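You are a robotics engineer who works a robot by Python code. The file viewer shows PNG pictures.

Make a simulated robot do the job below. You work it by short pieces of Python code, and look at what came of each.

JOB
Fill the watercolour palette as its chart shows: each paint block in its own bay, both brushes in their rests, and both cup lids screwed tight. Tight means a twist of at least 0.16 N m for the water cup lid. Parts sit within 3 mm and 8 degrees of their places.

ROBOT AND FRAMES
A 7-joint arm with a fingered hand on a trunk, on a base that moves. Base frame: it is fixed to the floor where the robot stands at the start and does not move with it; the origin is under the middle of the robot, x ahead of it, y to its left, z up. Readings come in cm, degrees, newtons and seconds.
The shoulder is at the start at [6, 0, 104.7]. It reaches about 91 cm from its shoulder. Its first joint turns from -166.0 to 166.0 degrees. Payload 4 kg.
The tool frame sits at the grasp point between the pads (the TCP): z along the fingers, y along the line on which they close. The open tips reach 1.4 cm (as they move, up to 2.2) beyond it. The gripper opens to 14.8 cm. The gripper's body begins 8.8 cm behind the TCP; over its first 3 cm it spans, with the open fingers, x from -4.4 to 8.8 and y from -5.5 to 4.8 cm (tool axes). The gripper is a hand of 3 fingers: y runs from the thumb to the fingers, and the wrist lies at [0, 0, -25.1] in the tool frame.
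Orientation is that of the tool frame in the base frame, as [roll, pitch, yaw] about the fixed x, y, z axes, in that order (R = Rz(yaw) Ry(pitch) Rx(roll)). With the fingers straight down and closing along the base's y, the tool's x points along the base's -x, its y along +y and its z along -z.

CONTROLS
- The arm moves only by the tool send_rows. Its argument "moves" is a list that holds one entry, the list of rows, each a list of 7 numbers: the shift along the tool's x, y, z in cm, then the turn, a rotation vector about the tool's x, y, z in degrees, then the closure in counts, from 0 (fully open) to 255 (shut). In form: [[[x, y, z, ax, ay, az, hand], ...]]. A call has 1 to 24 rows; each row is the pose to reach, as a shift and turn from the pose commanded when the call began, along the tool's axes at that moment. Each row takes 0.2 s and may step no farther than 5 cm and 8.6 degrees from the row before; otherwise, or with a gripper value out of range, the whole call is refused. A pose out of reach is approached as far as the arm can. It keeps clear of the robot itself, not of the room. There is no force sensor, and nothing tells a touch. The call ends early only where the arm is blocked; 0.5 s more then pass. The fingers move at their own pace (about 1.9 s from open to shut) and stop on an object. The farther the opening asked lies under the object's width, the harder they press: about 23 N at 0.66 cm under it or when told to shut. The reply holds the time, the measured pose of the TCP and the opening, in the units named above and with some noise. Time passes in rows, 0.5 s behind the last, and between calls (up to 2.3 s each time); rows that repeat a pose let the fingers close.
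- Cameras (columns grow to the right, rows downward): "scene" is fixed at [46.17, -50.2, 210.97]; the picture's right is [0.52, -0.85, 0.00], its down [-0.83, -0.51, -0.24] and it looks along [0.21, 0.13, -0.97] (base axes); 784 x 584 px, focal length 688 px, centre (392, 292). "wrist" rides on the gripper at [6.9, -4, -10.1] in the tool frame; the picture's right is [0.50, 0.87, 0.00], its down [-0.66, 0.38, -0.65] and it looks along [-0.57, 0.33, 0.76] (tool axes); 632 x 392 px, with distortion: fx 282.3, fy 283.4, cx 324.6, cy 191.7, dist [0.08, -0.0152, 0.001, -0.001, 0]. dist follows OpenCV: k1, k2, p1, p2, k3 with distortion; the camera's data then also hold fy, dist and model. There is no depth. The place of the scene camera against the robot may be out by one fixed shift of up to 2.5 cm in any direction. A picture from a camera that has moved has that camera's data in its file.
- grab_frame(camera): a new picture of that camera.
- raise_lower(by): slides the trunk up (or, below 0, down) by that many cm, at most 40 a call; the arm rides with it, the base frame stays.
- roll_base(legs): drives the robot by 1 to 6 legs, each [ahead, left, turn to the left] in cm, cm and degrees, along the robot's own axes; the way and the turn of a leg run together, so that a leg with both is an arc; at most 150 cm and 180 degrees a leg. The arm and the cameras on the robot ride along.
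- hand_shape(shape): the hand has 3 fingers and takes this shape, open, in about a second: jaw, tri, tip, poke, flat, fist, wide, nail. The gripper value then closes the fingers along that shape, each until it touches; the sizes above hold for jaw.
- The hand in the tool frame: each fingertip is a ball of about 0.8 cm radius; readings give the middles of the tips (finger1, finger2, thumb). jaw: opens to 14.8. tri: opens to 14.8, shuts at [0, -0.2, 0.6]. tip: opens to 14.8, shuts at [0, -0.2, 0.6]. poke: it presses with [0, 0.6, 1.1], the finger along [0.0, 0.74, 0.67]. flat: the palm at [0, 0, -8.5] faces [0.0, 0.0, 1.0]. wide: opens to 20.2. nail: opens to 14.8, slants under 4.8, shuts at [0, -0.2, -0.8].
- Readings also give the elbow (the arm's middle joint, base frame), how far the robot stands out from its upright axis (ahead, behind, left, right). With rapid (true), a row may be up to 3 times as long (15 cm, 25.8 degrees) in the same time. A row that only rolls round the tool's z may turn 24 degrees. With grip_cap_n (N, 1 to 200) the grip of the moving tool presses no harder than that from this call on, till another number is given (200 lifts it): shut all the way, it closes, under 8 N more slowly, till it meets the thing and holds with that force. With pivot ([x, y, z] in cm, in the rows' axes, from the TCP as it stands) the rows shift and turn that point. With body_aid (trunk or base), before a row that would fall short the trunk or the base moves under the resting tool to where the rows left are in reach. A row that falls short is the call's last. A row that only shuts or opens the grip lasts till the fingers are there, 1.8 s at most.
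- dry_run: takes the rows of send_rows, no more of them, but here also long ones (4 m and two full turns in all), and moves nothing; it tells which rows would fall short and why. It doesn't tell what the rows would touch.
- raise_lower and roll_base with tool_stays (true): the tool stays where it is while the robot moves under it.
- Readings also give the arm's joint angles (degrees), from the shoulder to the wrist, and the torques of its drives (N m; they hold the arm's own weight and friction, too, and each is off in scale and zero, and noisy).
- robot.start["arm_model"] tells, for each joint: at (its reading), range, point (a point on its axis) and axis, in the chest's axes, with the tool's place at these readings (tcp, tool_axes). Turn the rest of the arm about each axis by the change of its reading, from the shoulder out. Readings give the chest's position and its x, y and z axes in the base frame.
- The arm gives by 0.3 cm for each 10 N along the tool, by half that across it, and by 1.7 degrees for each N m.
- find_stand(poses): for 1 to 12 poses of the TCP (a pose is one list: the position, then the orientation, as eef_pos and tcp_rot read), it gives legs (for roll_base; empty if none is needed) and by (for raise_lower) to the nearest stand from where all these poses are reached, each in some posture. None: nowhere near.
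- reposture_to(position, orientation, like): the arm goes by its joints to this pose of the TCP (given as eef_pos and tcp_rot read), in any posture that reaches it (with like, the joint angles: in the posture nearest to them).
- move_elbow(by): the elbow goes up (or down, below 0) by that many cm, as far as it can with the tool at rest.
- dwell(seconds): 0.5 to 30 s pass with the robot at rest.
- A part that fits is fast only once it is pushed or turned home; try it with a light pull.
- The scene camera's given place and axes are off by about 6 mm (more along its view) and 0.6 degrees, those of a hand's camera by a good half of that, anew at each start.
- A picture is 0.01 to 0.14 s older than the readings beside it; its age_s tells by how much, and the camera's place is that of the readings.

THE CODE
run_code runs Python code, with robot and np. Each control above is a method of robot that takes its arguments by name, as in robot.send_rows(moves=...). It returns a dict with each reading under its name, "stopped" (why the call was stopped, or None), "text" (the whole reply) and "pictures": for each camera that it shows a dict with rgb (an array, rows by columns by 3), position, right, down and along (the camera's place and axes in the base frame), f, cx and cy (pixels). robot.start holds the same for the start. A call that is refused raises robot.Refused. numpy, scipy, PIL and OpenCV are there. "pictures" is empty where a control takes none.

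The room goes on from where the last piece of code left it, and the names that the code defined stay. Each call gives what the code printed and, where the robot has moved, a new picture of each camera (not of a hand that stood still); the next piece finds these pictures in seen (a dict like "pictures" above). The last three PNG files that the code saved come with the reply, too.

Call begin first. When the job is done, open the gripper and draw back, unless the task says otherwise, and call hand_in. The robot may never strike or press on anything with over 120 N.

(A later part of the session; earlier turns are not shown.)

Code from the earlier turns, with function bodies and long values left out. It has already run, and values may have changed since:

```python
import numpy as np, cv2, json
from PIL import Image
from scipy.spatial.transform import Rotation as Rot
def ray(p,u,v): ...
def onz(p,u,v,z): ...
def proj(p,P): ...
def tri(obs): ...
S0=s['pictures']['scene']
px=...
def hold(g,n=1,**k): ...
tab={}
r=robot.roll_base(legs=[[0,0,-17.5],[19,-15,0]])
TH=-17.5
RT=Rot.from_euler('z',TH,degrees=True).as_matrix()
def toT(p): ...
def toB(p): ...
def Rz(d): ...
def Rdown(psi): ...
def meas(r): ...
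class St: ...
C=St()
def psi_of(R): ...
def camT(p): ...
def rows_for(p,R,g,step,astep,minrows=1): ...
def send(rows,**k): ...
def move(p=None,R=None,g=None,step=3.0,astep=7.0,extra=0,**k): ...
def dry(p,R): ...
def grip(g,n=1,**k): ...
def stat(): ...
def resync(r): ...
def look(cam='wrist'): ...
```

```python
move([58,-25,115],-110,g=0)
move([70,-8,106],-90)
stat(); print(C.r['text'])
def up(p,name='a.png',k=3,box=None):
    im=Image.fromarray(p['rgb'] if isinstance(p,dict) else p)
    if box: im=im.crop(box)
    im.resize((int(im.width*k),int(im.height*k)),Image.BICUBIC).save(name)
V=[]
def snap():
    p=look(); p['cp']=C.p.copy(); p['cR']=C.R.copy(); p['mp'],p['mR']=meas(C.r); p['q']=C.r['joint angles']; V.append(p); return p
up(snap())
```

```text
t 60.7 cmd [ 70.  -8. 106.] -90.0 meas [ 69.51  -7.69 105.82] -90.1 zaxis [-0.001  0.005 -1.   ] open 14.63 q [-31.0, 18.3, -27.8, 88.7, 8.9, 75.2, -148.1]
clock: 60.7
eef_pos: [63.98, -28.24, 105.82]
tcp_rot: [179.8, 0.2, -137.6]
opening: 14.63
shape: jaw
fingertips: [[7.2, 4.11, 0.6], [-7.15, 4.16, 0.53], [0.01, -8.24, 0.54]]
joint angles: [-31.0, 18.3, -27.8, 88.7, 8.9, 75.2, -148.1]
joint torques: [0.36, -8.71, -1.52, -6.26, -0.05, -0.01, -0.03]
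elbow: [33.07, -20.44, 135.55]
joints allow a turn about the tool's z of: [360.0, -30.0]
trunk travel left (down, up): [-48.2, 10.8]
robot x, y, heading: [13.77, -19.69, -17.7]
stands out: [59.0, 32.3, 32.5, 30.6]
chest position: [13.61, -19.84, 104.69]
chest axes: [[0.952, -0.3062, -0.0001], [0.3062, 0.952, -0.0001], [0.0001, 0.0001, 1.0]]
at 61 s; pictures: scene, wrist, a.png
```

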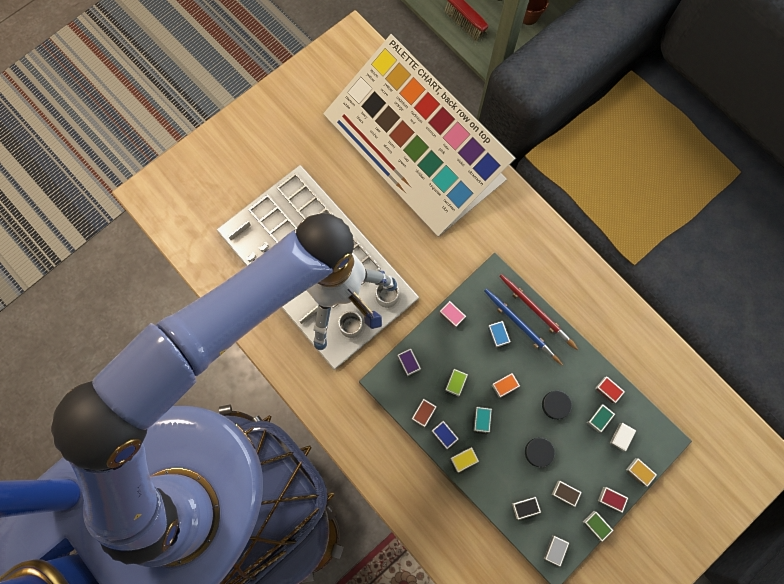

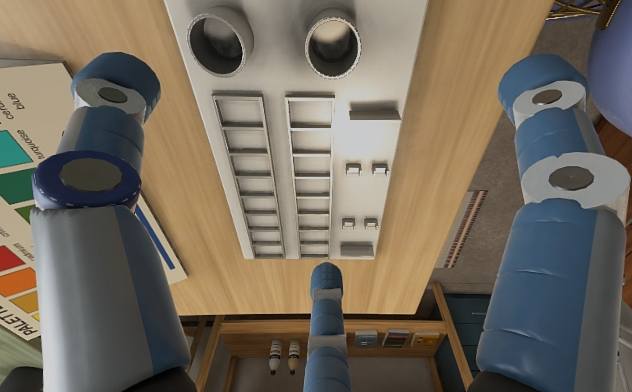

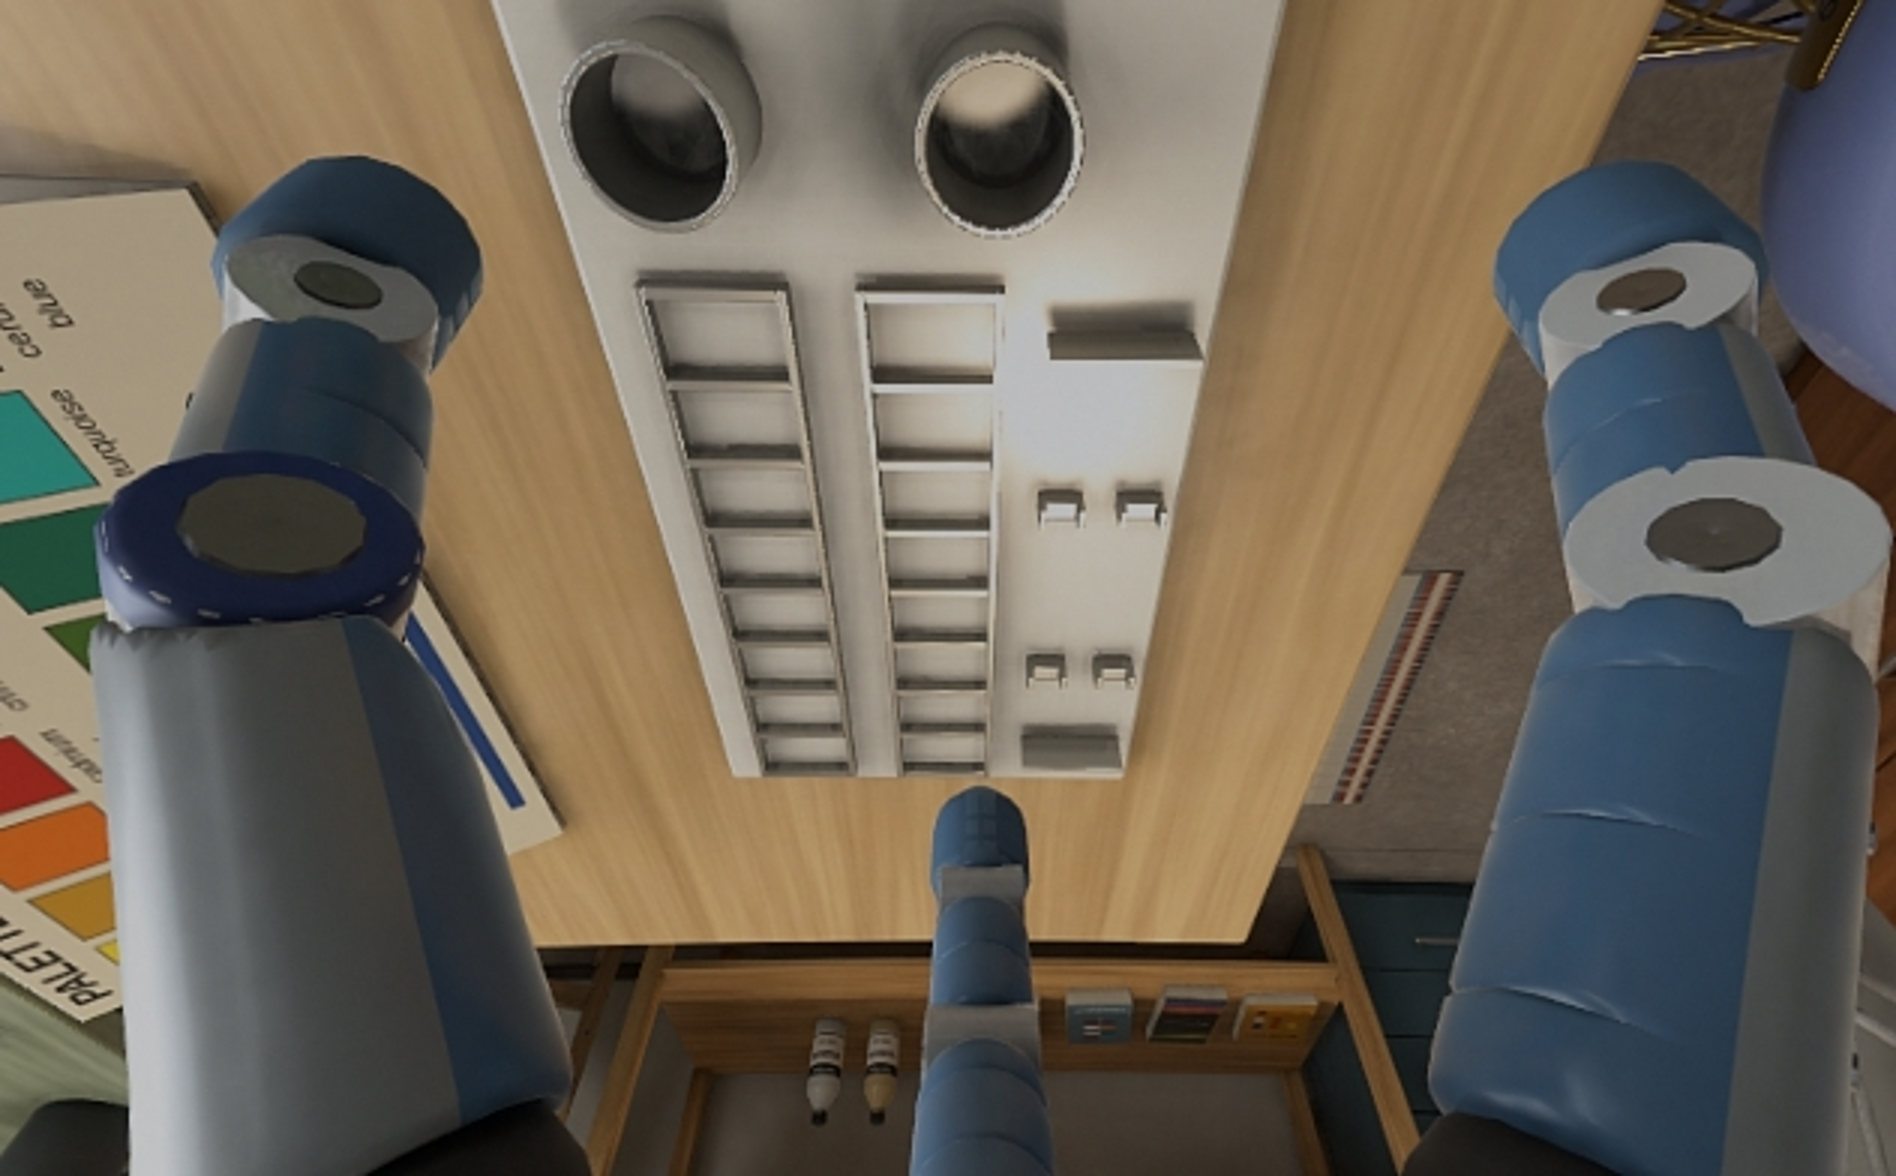

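```python
def rel(p,pp,RR):
    Rc=np.c_[p['right'],p['down'],p['along']]
    return RR.T@(p['position']-pp), RR.T@Rc
Rc0=np.array([[0.5,0.866025,0],[-0.5664,0,0],[0,0,0]])
poses=[([74,-4,99],-90),([74,4,98],-90),([73,12,98],-90),([72,8,98],-135),([70,4,98],-180),([72,2,99],-45),([74,-10,100],-90),([66,-4,98],-90)]
for pp,ps in poses:
    move(pp,ps); p=snap()
ref=None
for p in V:
    t1,R1=rel(p,p['cp'],p['cR']); t2,R2=rel(p,p['mp'],p['mR'])
    if ref is None: ref=R2
    print((p['mp']-p['cp']).round(2),Rot.from_matrix(p['mR']@p['cR'].T).as_rotvec(degrees=True).round(2),'| cam-cmd',t1.round(2),Rot.from_matrix(R1@ref.T).as_rotvec(degrees=True).round(2),'| cam-meas',t2.round(2),Rot.from_matrix(R2@ref.T).as_rotvec(degrees=True).round(2))
print(ref)
up(V[2],'a.png'); up(V[5],'b.png'); up(V[8],'c.png')
```

```text
[-0.49  0.31 -0.18] [ 0.27  0.07 -0.1 ] | cam-cmd [ 6.95 -3.56 -9.87] [-0.2 -0.2  0.1] | cam-meas [  6.93  -4.12 -10.09] [-0. -0. -0.]
[-0.31  0.06 -0.2 ] [ 0.24  0.21 -0.1 ] | cam-cmd [ 7.04 -3.66 -9.91] [-0.4  -0.16  0.17] | cam-meas [  6.91  -3.91 -10.14] [-0.1  -0.06  0.07]
[-0.13  0.1  -0.3 ] [ 0.19  0.12 -0.1 ] | cam-cmd [ 6.94 -3.75 -9.7 ] [-0.09 -0.11  0.1 ] | cam-meas [  6.93  -3.9  -10.03] [ 0.11 -0.01  0.  ]
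[ 0.07 -0.11 -0.14] [ 0.19  0.12 -0.1 ] | cam-cmd [  7.09  -4.09 -10.  ] [-0.22 -0.06  0.24] | cam-meas [  7.    -3.96 -10.17] [-0.02  0.04  0.14]
[-0.31 -0.03 -0.21] [0.19 0.05 0.  ] | cam-cmd [ 7.12 -3.96 -9.82] [-0.29 -0.11 -0.07] | cam-meas [  6.81  -3.98 -10.04] [-0.09 -0.11 -0.07]
[-0.09  0.19 -0.1 ] [ 0.21 -0.24 -0.2 ] | cam-cmd [ 7.13 -3.88 -9.93] [-0.37 -0.18  0.09] | cam-meas [  6.92  -3.96 -10.06] [-0.07 -0.07 -0.11]
[-0.04 -0.1  -0.17] [ 0.12 -0.07 -0.1 ] | cam-cmd [ 6.89 -3.79 -9.93] [ 0.04 -0.14  0.1 ] | cam-meas [  6.77  -3.88 -10.11] [-0.06 -0.04  0.  ]
[-0.14 -0.05  0.18] [0.27 0.07 0.1 ] | cam-cmd [  6.98  -3.79 -10.08] [-0.19 -0.35 -0.16] | cam-meas [ 6.84 -3.84 -9.94] [ 0.01 -0.15 -0.06]
[0.04 0.03 0.06] [ 0.17 -0.1   0.2 ] | cam-cmd [  6.92  -3.9  -10.04] [-0.06 -0.31 -0.21] | cam-meas [  6.94  -3.85 -10.  ] [-0.06 -0.11 -0.01]
[[ 4.98665762e-01 -6.57235177e-01 -5.65094161e-01]
 [ 8.66755951e-01  3.78150858e-01  3.25169320e-01]
 [-1.51440786e-05 -6.51993781e-01  7.58216831e-01]]
at 75 s; pictures: scene, wrist, a.png, b.png, c.png
```

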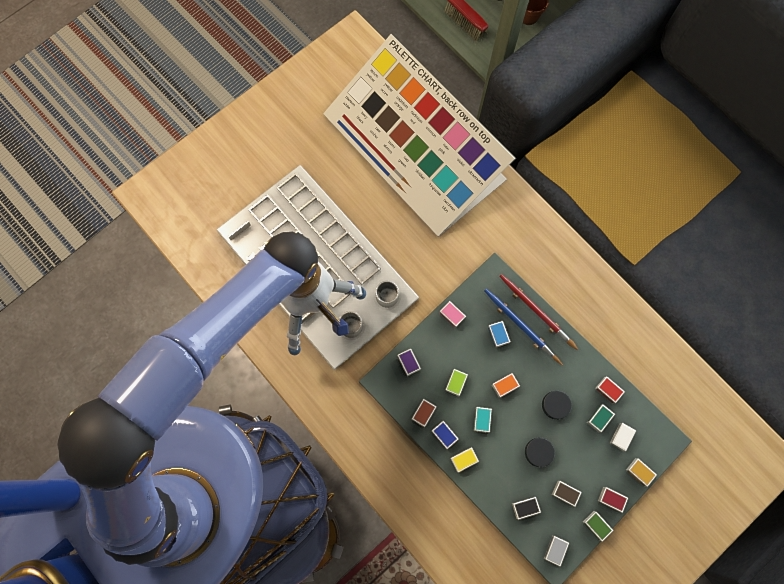

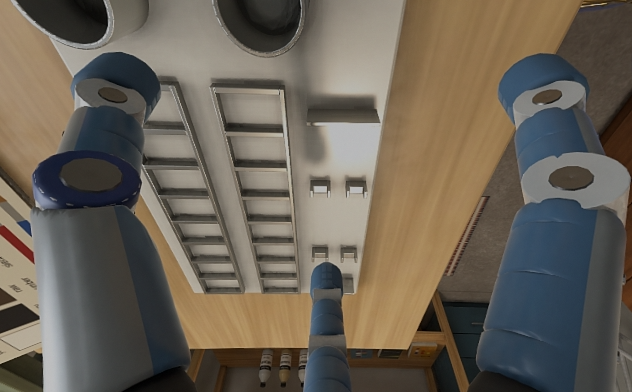

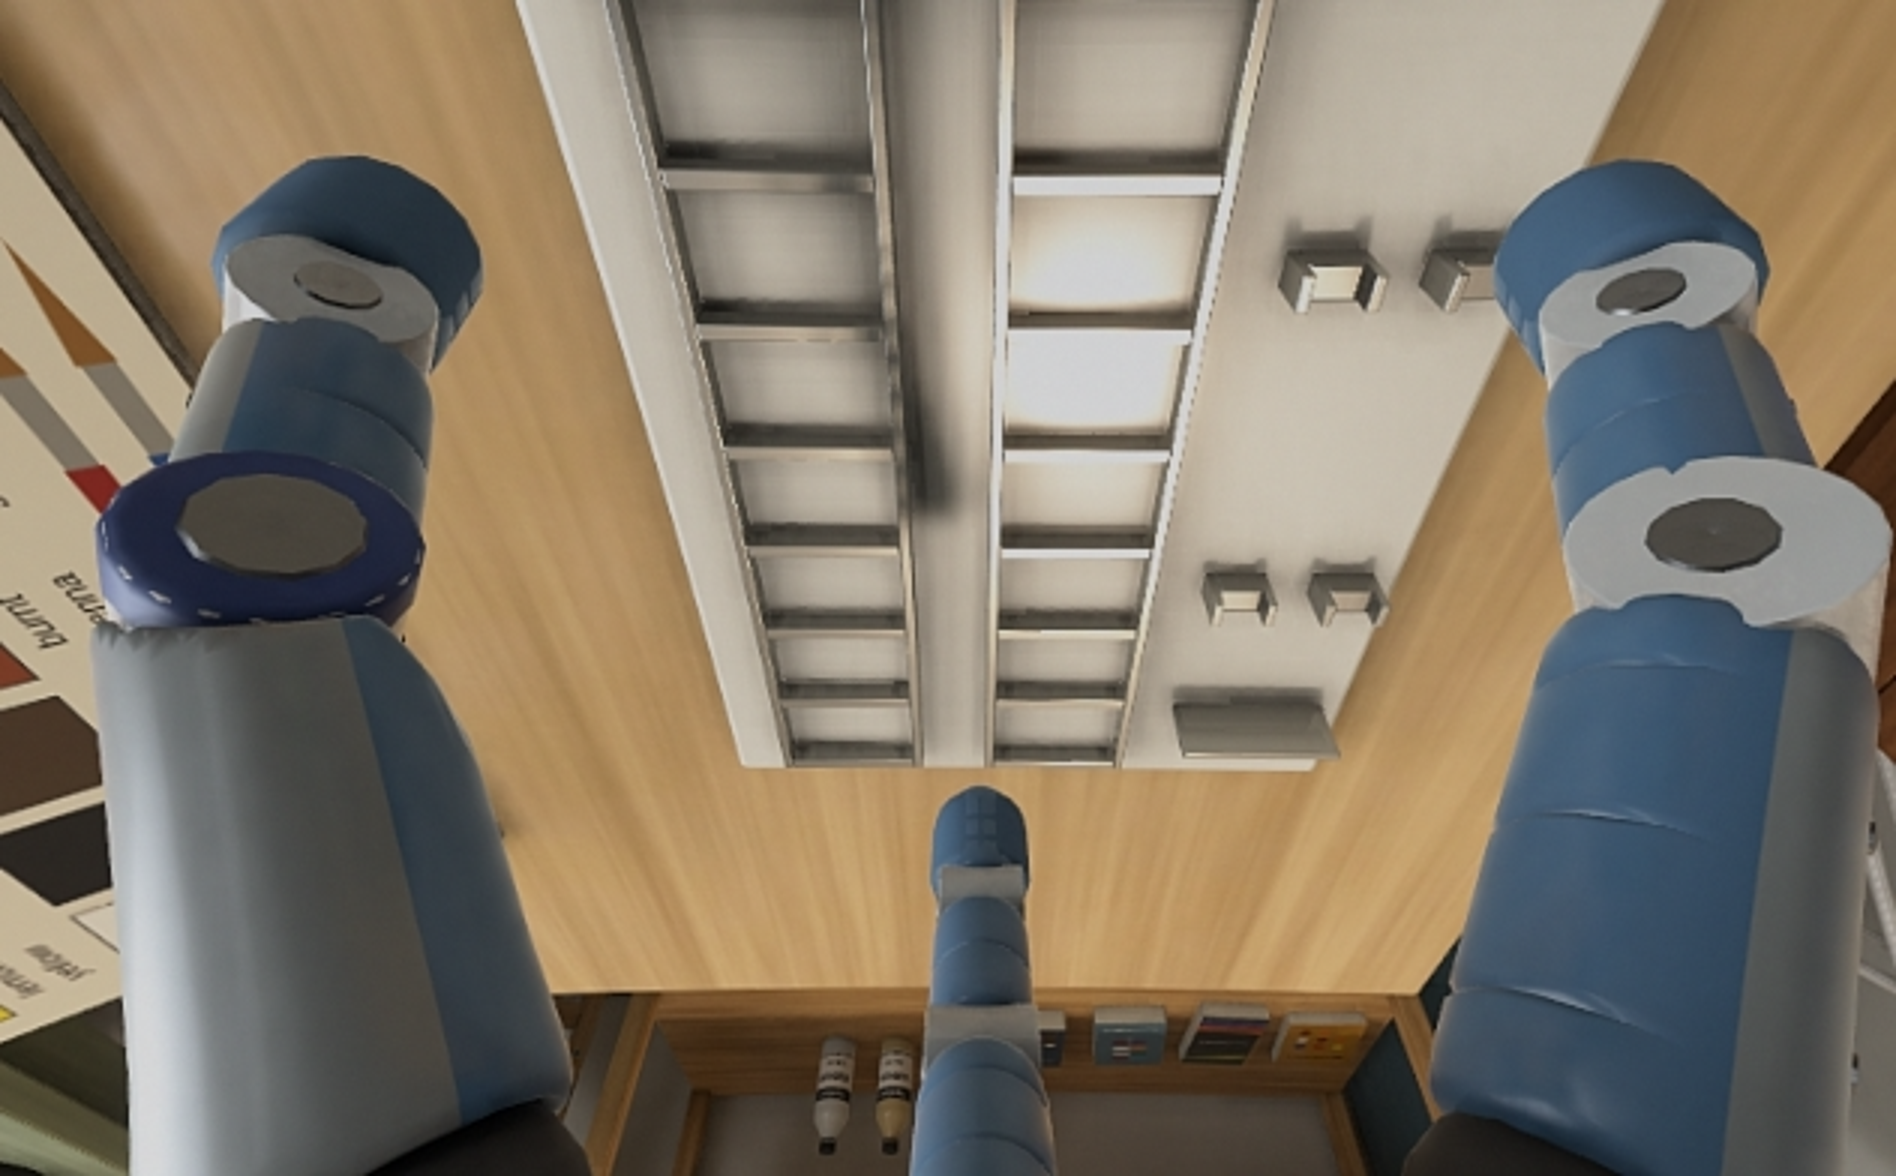

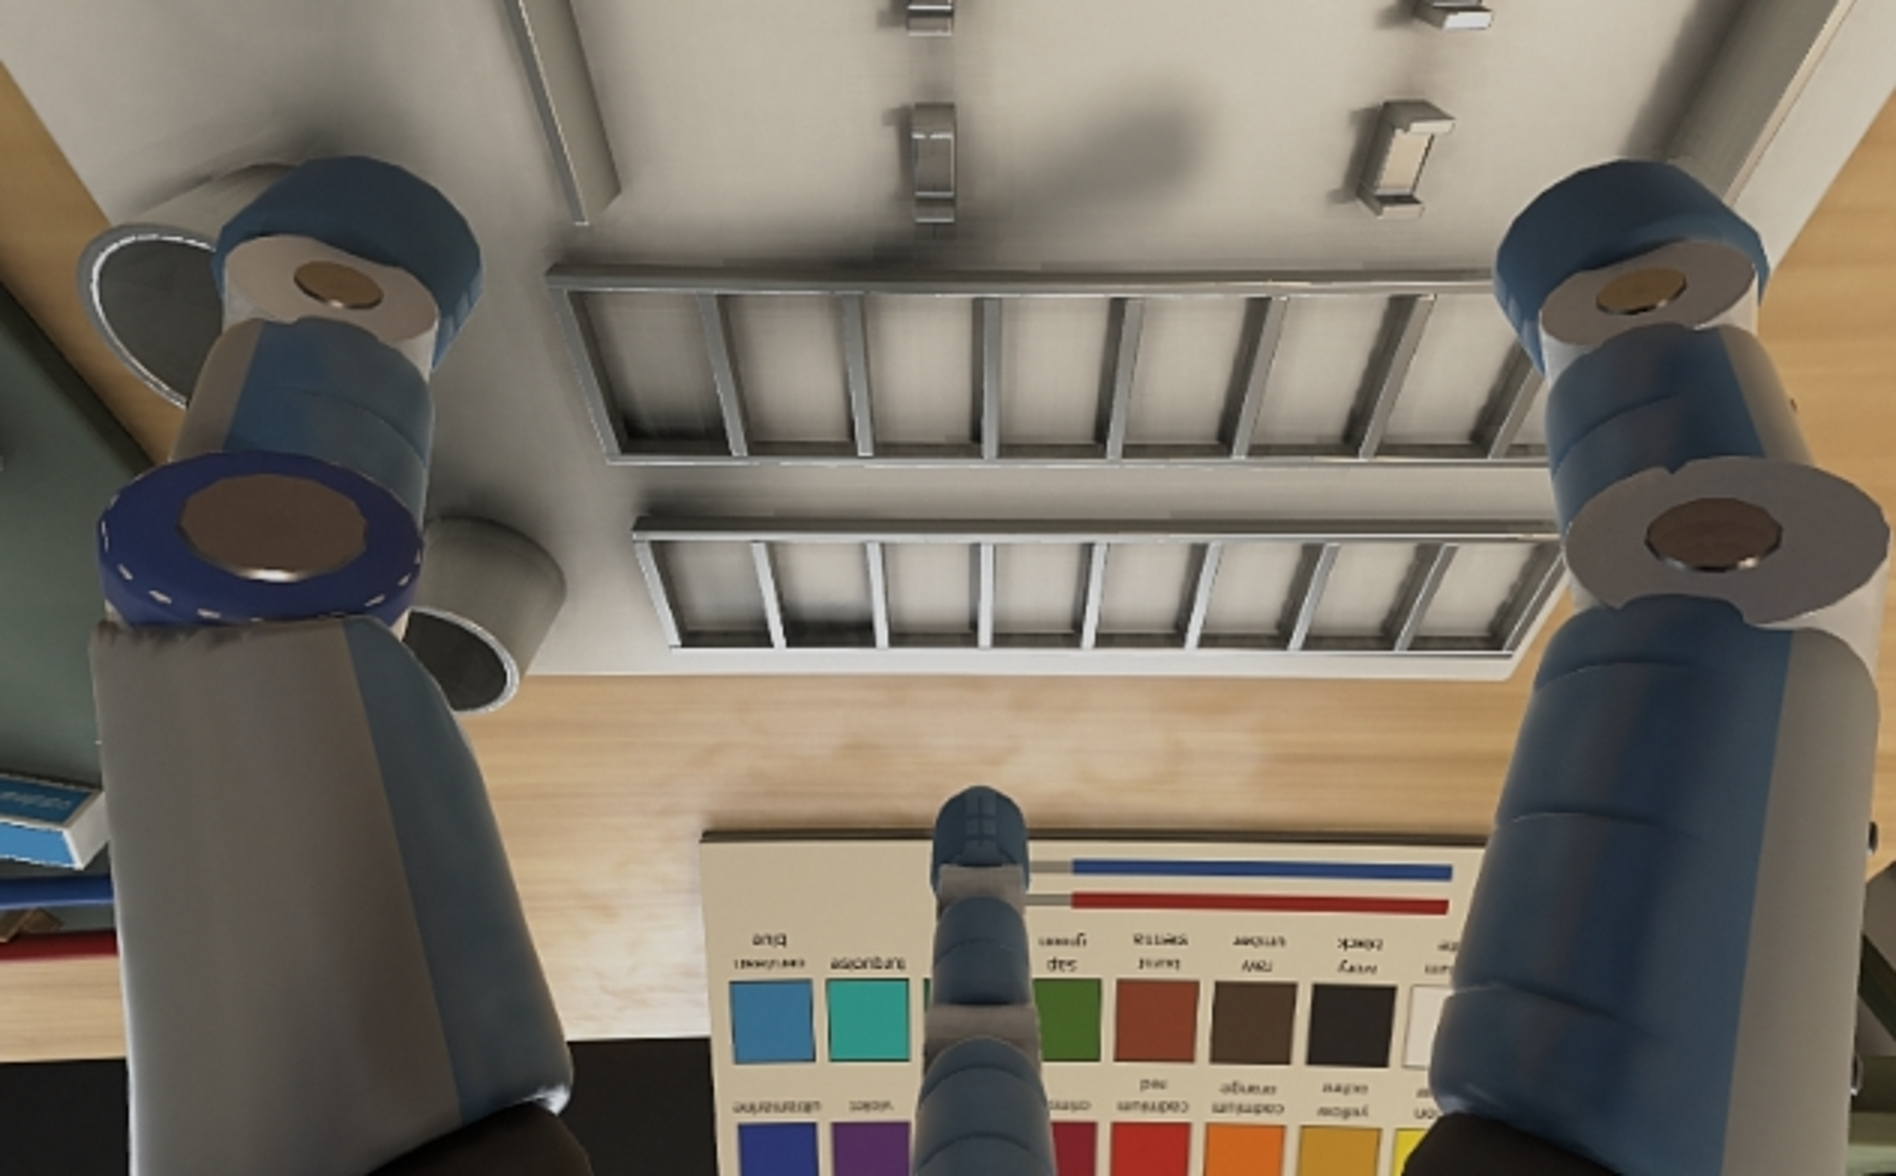

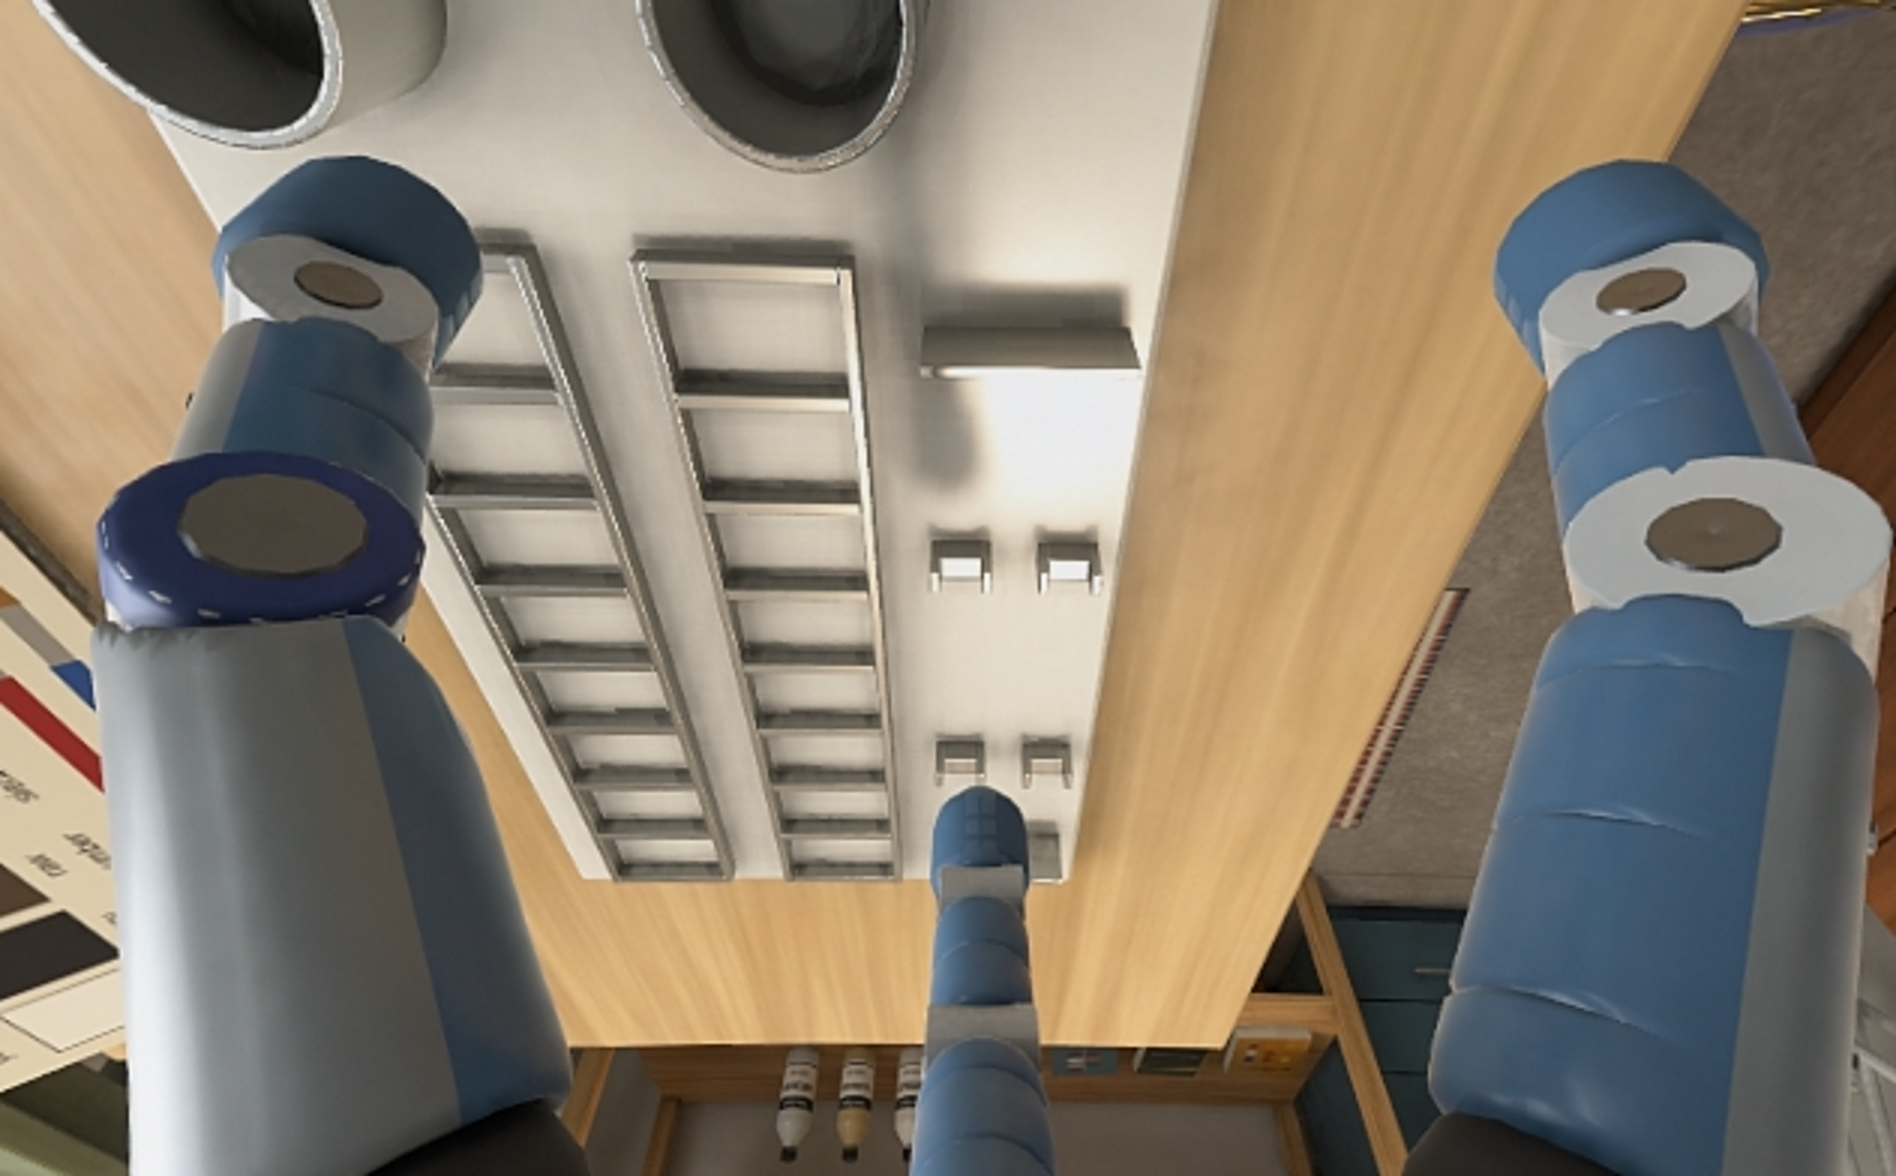

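```python
n0=len(V)
move([68,-15,104],-100)
poses=[([72,-28,102],-90),([72,-40,100],-90),([74,-32,100],-135),([70,-30,100],-180),([70,-30,100],-45),([74,-26,100],0),([72,-45,101],-180),([74,-52,101],-135),([74,-56,102],-90)]
for pp,ps in poses:
    t=dry(pp,ps)
    if not t.startswith('every'): print(pp,ps,t); continue
    move(pp,ps); p=snap()
stat()
ims=[p['rgb'] for p in V[n0:]]
while len(ims)<9: ims.append(ims[0]*0)
Image.fromarray(np.vstack([np.hstack(ims[i:i+3]) for i in(0,3,6)])).save('a.png')
up(V[n0+1],'b.png')
```

```text
[74, -26, 100] 0 would fall short: row 1 (row 1: joint 6, 7 at its end (1 is at the shoulder); short by 4.2 cm and 34.0 degrees; another posture of the arm reaches the last pose; with body_aid the robot looks for a place from which the rows are in reach)
fingertips at the last pose, as now bent (base frame): [[64.5, -54.9, 99.3], [54.9, -44.5, 99.3], [68.7, -41.4, 99.3]]
[74, -56, 102] -90 would fall short: row 1 (row 1: the arm is stretched; short by 1.9 cm and 19.0 degrees; the last pose is in reach with the trunk moved by 5.0 cm; with body_aid the robot looks for a place from which the rows are in reach)
fingertips at the last pose, as now bent (base frame): [[45.7, -77.3, 101.3], [56.1, -67.7, 101.3], [59.2, -81.6, 101.3]]
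t 94.3 cmd [ 74. -52. 101.] -135.0 meas [ 73.82 -51.89 100.82] -135.0 zaxis [-0.  0. -1.] open 14.63 q [53.6, 61.5, 62.3, 36.7, -51.7, 98.0, -126.6]
at 94 s; pictures: scene, wrist, a.png, b.png
```

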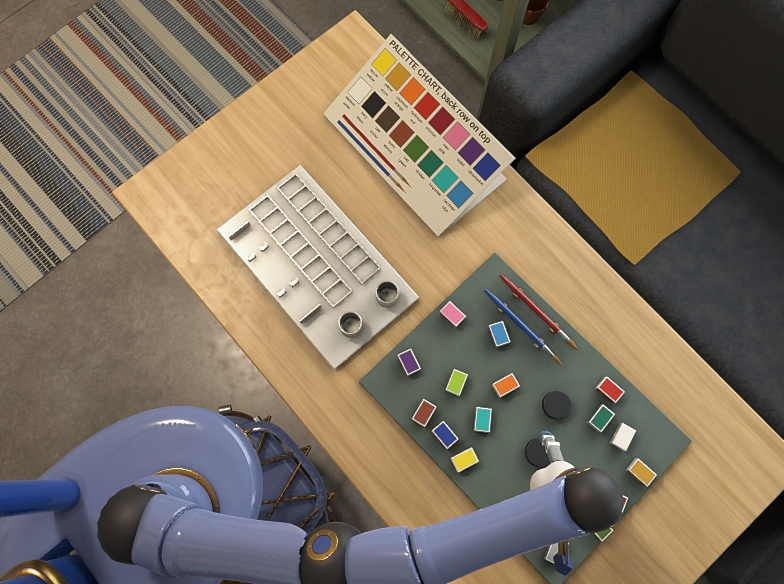

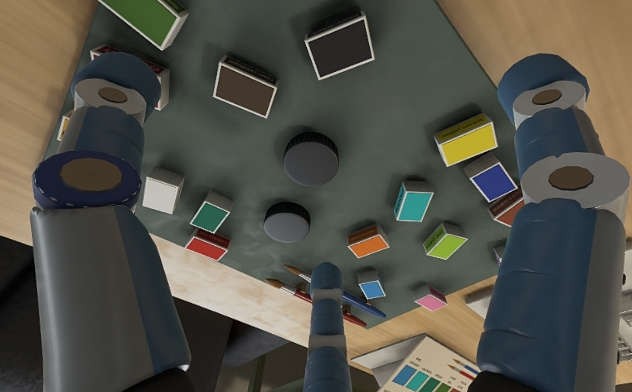

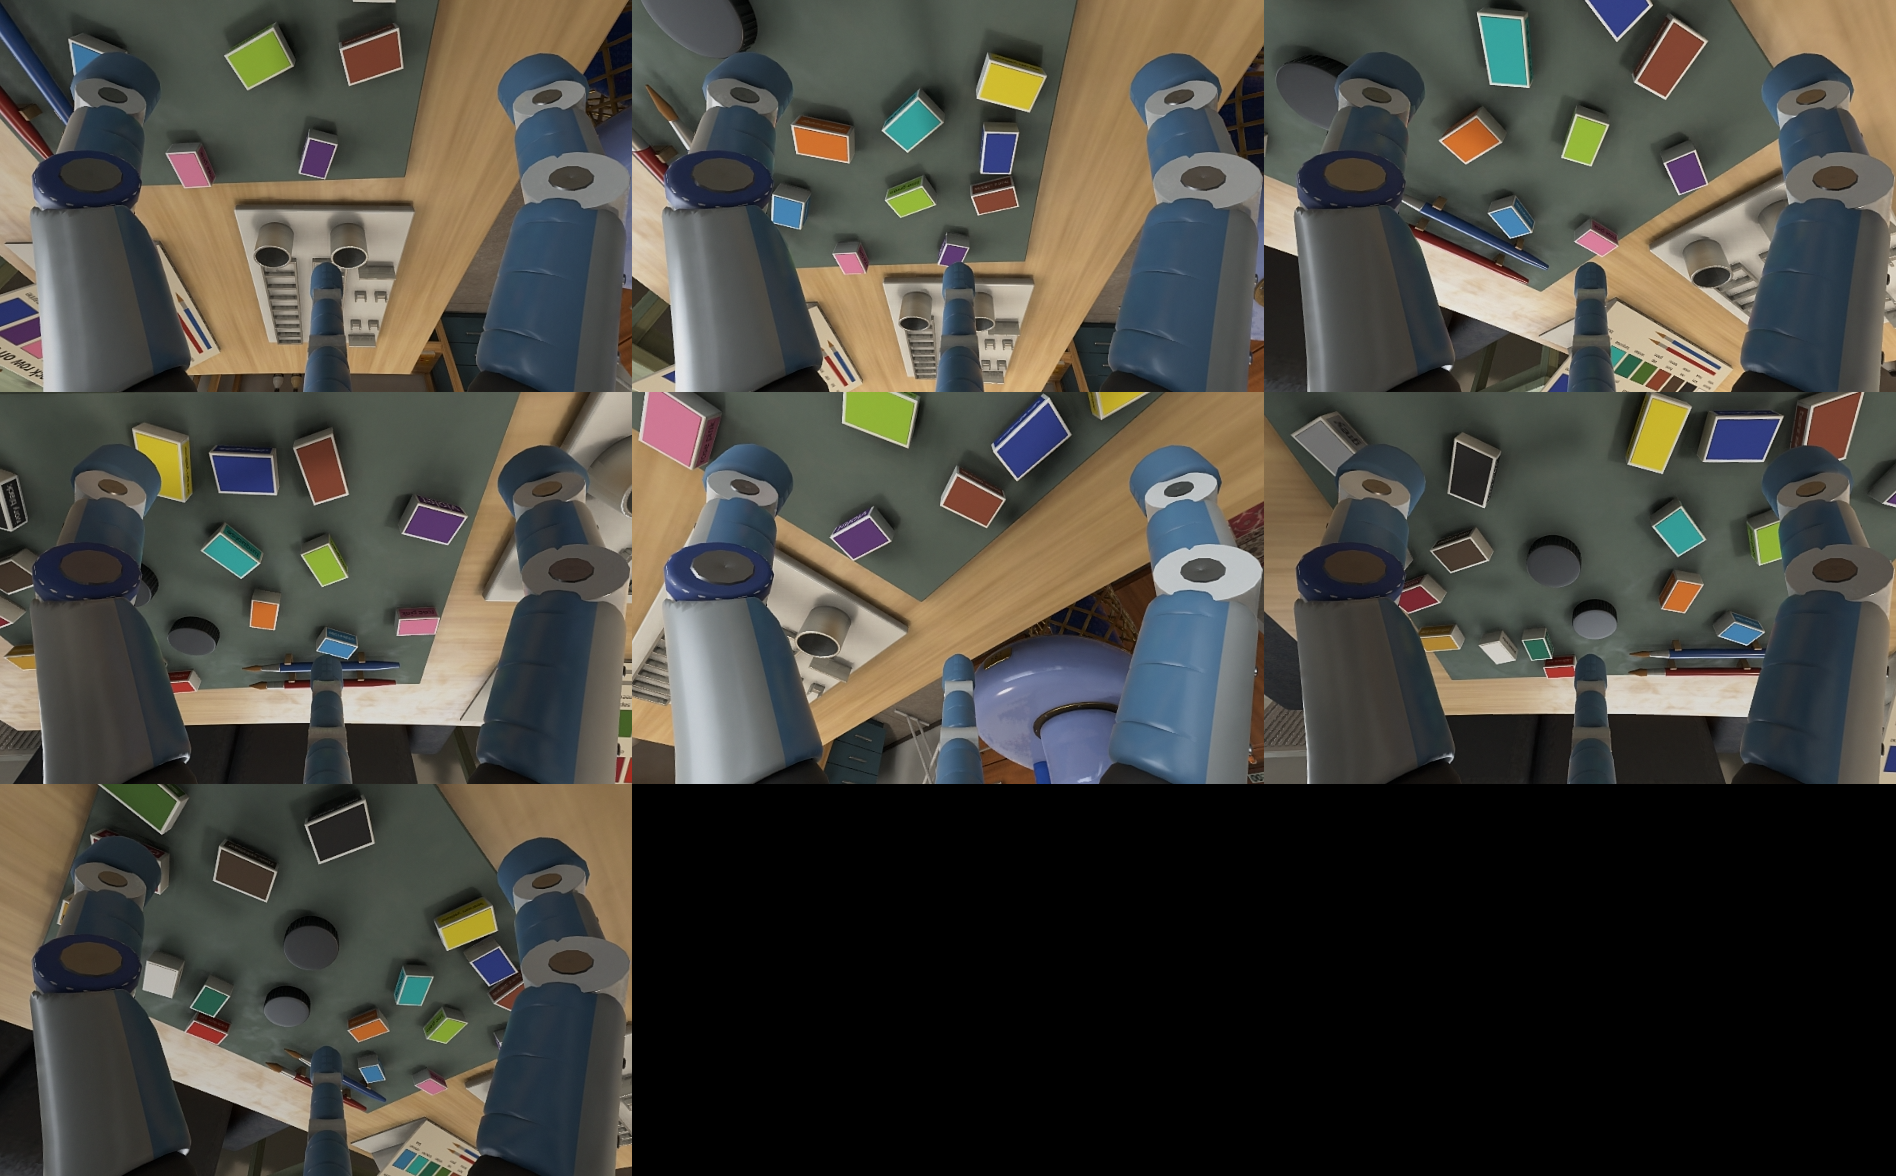

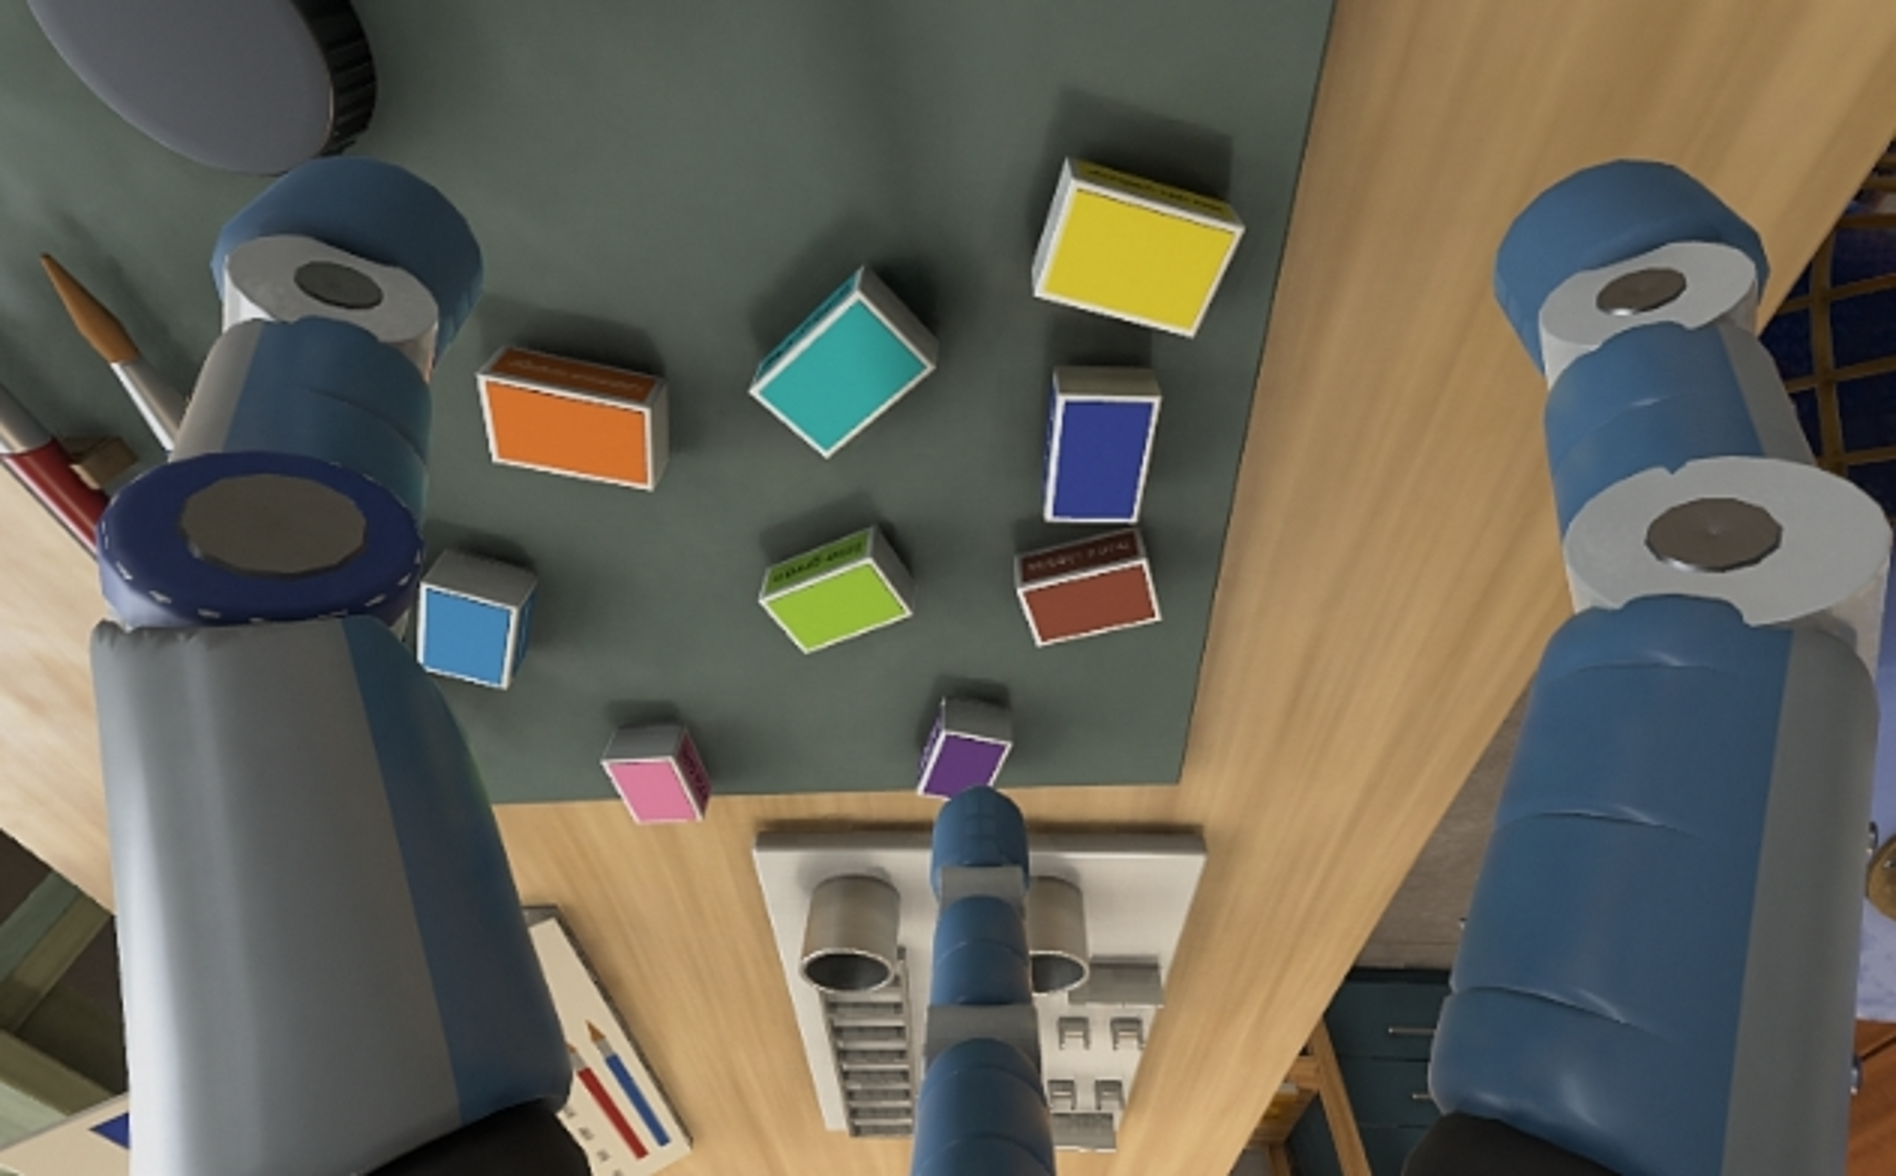

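```python
from scipy.ndimage import map_coordinates, label as cclabel
from scipy.optimize import least_squares
Kw=np.array([[282.3,0,324.6],[0,283.4,191.7],[0,0,1]]); Dw=np.array([0.08,-0.0152,0.001,-0.001,0])
def und(uv):
    return cv2.undistortPointsIter(np.asarray(uv,float).reshape(-1,1,2),Kw,Dw,None,None,(3,30,1e-9)).reshape(-1,2)
def dis(xy):
    xy=np.atleast_2d(xy);x,y=xy[:,0],xy[:,1];k1,k2,p1,p2,k3=Dw;r2=x*x+y*y;g=1+k1*r2+k2*r2**2
    return np.c_[324.6+282.3*(x*g+2*p1*x*y+p2*(r2+2*x*x)),191.7+283.4*(y*g+p1*(r2+2*y*y)+2*p2*x*y)]
def camR(p): return np.c_[p['right'],p['down'],p['along']]
def back(t,Rc,uv,z):
    d=np.c_[und(uv),np.ones(len(np.atleast_2d(uv)))]@Rc.T
    return t+d*((z-t[2])/d[:,2])[:,None]
def fwd(t,Rc,P):
    X=(np.atleast_2d(P)-t)@Rc; return dis(X[:,:2]/X[:,2:3])
def samp(img,uv):
    return np.stack([map_coordinates(img[...,c],[uv[...,1],uv[...,0]],order=1,mode='nearest') for c in range(img.shape[2])],-1)
def refine_quad(rgb,q):
    # q: 4x2 px, edge between coloured inside and white rim -> subpixel edge points per side
    lum=rgb.astype(np.float32).min(2,keepdims=True)*0.5+rgb.astype(np.float32).mean(2,keepdims=True)*0.5
    c=q.mean(0); sides=[]; lines=[]
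    for i in range(4):
        A,B=q[i],q[(i+1)%4]; L=np.linalg.norm(B-A); e=(B-A)/L; n=np.array([e[1],-e[0]])
        if n@(A-c)<0: n=-n
        ts=np.linspace(0.15,0.85,max(5,int(L*0.7))); ss=np.arange(-3,3.01,0.2); pts=[]
        for t in ts:
            P=A+t*(B-A); pr=samp(lum,P+ss[:,None]*n)[:,0]; g=np.gradient(pr)
            g=np.convolve(g,np.ones(5)/5,'same'); k=np.argmax(g)
            lo,hi=max(0,k-5),min(len(ss),k+6); w=np.clip(g[lo:hi]-0.3*g[k],0,None)
            if g[k]<1.5 or w.sum()==0: continue
            pts.append(P+n*(w@ss[lo:hi])/w.sum())
        if len(pts)<4: return None
        xy=und(np.array(pts)); vx,vy,x0,y0=cv2.fitLine((xy*283).astype(np.float32),cv2.DIST_HUBER,0.3,0.01,0.01).ravel()
        l=np.array([-vy,vx,(vy*x0-vx*y0)/283]); res=np.abs(np.c_[xy,np.ones(len(xy))]@l)*283
        if np.median(res)>0.35 or np.percentile(res,85)>0.7: return None
        lines.append(l)
    cs=[np.cross(lines[i-1],lines[i]) for i in range(4)]
    return dis(np.array([c_[:2]/c_[2] for c_ in cs]))
def find_quads(p,z=90.3):
    rgb=p['rgb']; f=cv2.GaussianBlur(rgb,(0,0),0.6).astype(np.float32)
    gm=np.sqrt(sum(cv2.Sobel(f[...,c],-1,1,0)**2+cv2.Sobel(f[...,c],-1,0,1)**2 for c in range(3)))/8
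    lab,n=cclabel(gm<11); out=[]
    for i in range(1,n+1):
        m=(lab==i); a=m.sum()
        if a<120 or a>15000: continue
        m2=cv2.dilate(m.astype(np.uint8),np.ones((3,3),np.uint8))
        cn=max(cv2.findContours(m2,cv2.RETR_EXTERNAL,cv2.CHAIN_APPROX_NONE)[0],key=len)[:,0].astype(float)
        if cn.min()<2 or cn[:,0].max()>629 or cn[:,1].max()>389: continue
        P=back(p['position'],camR(p),cn,z)[:,:2].astype(np.float32)
        (cx,cy),(w,h),ang=cv2.minAreaRect(P)
        if not(2.9<max(w,h)<4.1 and 1.6<min(w,h)<2.8): continue
        if cv2.contourArea(P)<0.85*w*h: continue
        bx=cv2.boxPoints(((cx,cy),(w,h),ang)).astype(float)
        if np.linalg.norm(bx[1]-bx[0])<np.linalg.norm(bx[2]-bx[1]): bx=np.roll(bx,1,0)
        q=fwd(p['position'],camR(p),np.c_[bx,np.full(4,z)])
        q=refine_quad(rgb,q)
        if q is None: continue
        q=refine_quad(rgb,q)
        if q is None: continue
        out.append(dict(q=q,c=np.array([cx,cy]),col=rgb[m].mean(0)))
    return out
names=[n for n in px if not n.startswith('lid')]
rough={n:toT(onz(S0,*px[n],90.3))[:2] for n in px}
OBS=[]
for i,p in enumerate(V):
    if i<n0: continue
    for d in find_quads(p):
        n=min(names,key=lambda n:np.linalg.norm(rough[n]-d['c']))
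        P=back(p['position'],camR(p),d['q'],90.3)
        print(i,n,d['c'].round(2),(d['c']-rough[n]).round(2),np.linalg.norm(P-np.roll(P,-1,0),axis=1).round(2),d['col'].round())
        OBS.append((i,n,d['q']))
```

```text
9 lime [ 76.41 -29.74] [-0.54  1.12] [3.76 2.35 3.78 2.35] [130. 160.  49.]
9 sienna [ 68.39 -29.92] [-0.64  1.15] [3.77 2.35 3.77 2.35] [115.  61.  44.]
9 violet [ 72.43 -21.36] [-0.51  1.34] [3.72 2.33 3.74 2.32] [ 83.  52. 100.]
9 pink [ 84.36 -20.01] [-0.26  1.37] [3.73 2.32 3.73 2.32] [190. 111. 136.]
10 lemon [ 68.39 -40.19] [-0.65  1.37] [3.75 2.35 3.78 2.35] [207. 187.  46.]
10 turq [ 75.51 -37.24] [-0.53  1.29] [3.75 2.34 3.75 2.32] [ 53. 156. 151.]
10 orange [ 82.77 -35.58] [-0.3  1.3] [3.73 2.32 3.78 2.32] [207. 112.  46.]
10 ultra [ 68.68 -34.82] [-0.59  1.41] [3.73 2.33 3.77 2.3 ] [ 52.  63. 131.]
10 lime [ 76.47 -29.39] [-0.49  1.46] [3.72 2.3  3.72 2.27] [149. 183.  57.]
10 sienna [ 68.5  -29.54] [-0.53  1.53] [3.73 2.29 3.73 2.27] [129.  70.  51.]
10 cerulean [ 88.28 -28.07] [-0.21  1.51] [3.66 2.3  3.67 2.31] [ 70. 131. 177.]
10 pink [ 84.39 -19.81] [-0.23  1.57] [3.62 2.29 3.62 2.28] [213. 126. 153.]
11 turq [ 75.99 -37.46] [-0.05  1.07] [3.79 2.35 3.78 2.35] [ 55. 163. 157.]
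11 sienna [ 68.92 -29.69] [-0.1   1.38] [3.78 2.36 3.78 2.35] [130.  69.  51.]
11 lime [ 76.96 -29.52] [0.01 1.33] [3.77 2.36 3.77 2.34] [149. 184.  57.]
11 orange [ 83.28 -35.75] [0.21 1.12] [3.75 2.33 3.76 2.35] [197. 104.  41.]
11 violet [ 72.99 -21.12] [0.05 1.57] [3.77 2.34 3.76 2.33] [ 94.  59. 113.]
11 cerulean [ 88.84 -28.19] [0.35 1.38] [3.72 2.31 3.72 2.29] [ 70. 133. 180.]
11 pink [ 84.96 -19.8 ] [0.34 1.58] [3.73 2.28 3.73 2.27] [216. 127. 155.]
12 sienna [ 68.99 -30.06] [-0.04  1.01] [3.77 2.34 3.78 2.34] [110.  58.  42.]
12 ultra [ 69.2  -35.35] [-0.06  0.87] [3.77 2.35 3.76 2.32] [ 39.  49. 105.]
12 violet [ 73.05 -21.49] [0.11 1.21] [3.77 2.34 3.79 2.34] [ 88.  55. 106.]
12 turq [ 76.03 -37.81] [-0.01  0.72] [3.77 2.32 3.75 2.31] [ 52. 154. 149.]
12 lime [ 77.   -29.89] [0.05 0.97] [3.76 2.34 3.75 2.31] [142. 175.  54.]
12 orange [ 83.3  -36.12] [0.24 0.75] [3.77 2.31 3.62 2.31] [198. 107.  43.]
12 pink [ 85.05 -20.14] [0.42 1.24] [3.76 2.22 3.74 2.32] [203. 119. 145.]
12 cerulean [ 88.9  -28.55] [0.41 1.03] [3.72 2.23 3.7  2.22] [ 67. 127. 171.]
13 ultra [ 68.49 -35.24] [-0.78  0.99] [3.77 2.34 3.77 2.33] [ 48.  60. 124.]
13 sienna [ 68.3  -29.95] [-0.72  1.11] [3.75 2.33 3.76 2.33] [126.  68.  49.]
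13 violet [ 72.37 -21.46] [-0.57  1.23] [3.71 2.31 3.73 2.32] [ 91.  58. 110.]
14 lemon [ 69.09 -40.34] [0.05 1.22] [3.79 2.36 3.77 2.37] [199. 180.  45.]
14 ultra [ 69.39 -34.9 ] [0.12 1.32] [3.8  2.37 3.79 2.34] [ 49.  60. 126.]
14 black [ 71.58 -53.28] [-0.01  0.87] [3.76 2.34 3.77 2.33] [37. 36. 34.]
14 turq [ 76.24 -37.38] [0.2  1.15] [3.77 2.35 3.77 2.33] [ 52. 156. 150.]
14 umber [ 78.45 -56.18] [0.1  0.65] [3.75 2.33 3.74 2.32] [71. 58. 47.]
14 orange [ 83.53 -35.69] [0.46 1.18] [3.75 2.31 3.69 2.33] [201. 109.  44.]
14 cerulean [ 89.14 -28.06] [0.65 1.51] [3.72 2.29 3.71 2.28] [ 68. 128. 172.]
14 ochre [ 90.71 -62.27] [0.35 0.48] [3.09 2.32 3.77 2.27] [172. 131.  51.]
14 viridian [ 92.09 -51.15] [0.41 0.77] [3.62 2.3  3.6  2.26] [ 44. 102.  82.]
14 red [ 97.04 -48.71] [0.74 0.6 ] [3.75 2.31 3.4  2.3 ] [171.  54.  46.]
15 black [ 71.37 -52.87] [-0.23  1.28] [3.77 2.35 3.79 2.35] [38. 36. 34.]
15 umber [ 78.27 -55.77] [-0.09  1.06] [3.78 2.34 3.77 2.34] [64. 52. 42.]
15 lemon [ 68.85 -39.86] [-0.19  1.7 ] [3.79 2.32 3.76 2.32] [180. 163.  39.]
15 ultra [ 69.14 -34.42] [-0.12  1.81] [3.76 2.34 3.76 2.33] [ 43.  54. 114.]
15 turq [ 76.   -36.91] [-0.04  1.62] [3.69 2.34 3.75 2.33] [ 46. 141. 136.]
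15 viridian [ 91.91 -50.72] [0.23 1.19] [3.67 2.31 3.7  2.3 ] [38. 90. 73.]
15 lime [ 76.96 -28.93] [0.01 1.93] [3.71 2.32 3.68 2.25] [130. 160.  49.]
15 orange [ 83.31 -35.23] [0.24 1.64] [3.71 2.24 3.72 2.27] [182.  97.  38.]
15 red [ 96.77 -48.31] [0.47 1.  ] [3.72 2.27 3.71 2.23] [153.  47.  40.]
15 cerulean [ 88.9  -27.66] [0.41 1.92] [3.42 2.29 3.73 2.26] [ 60. 114. 155.]
at 94 s; pictures: none, as the robot has not moved
```

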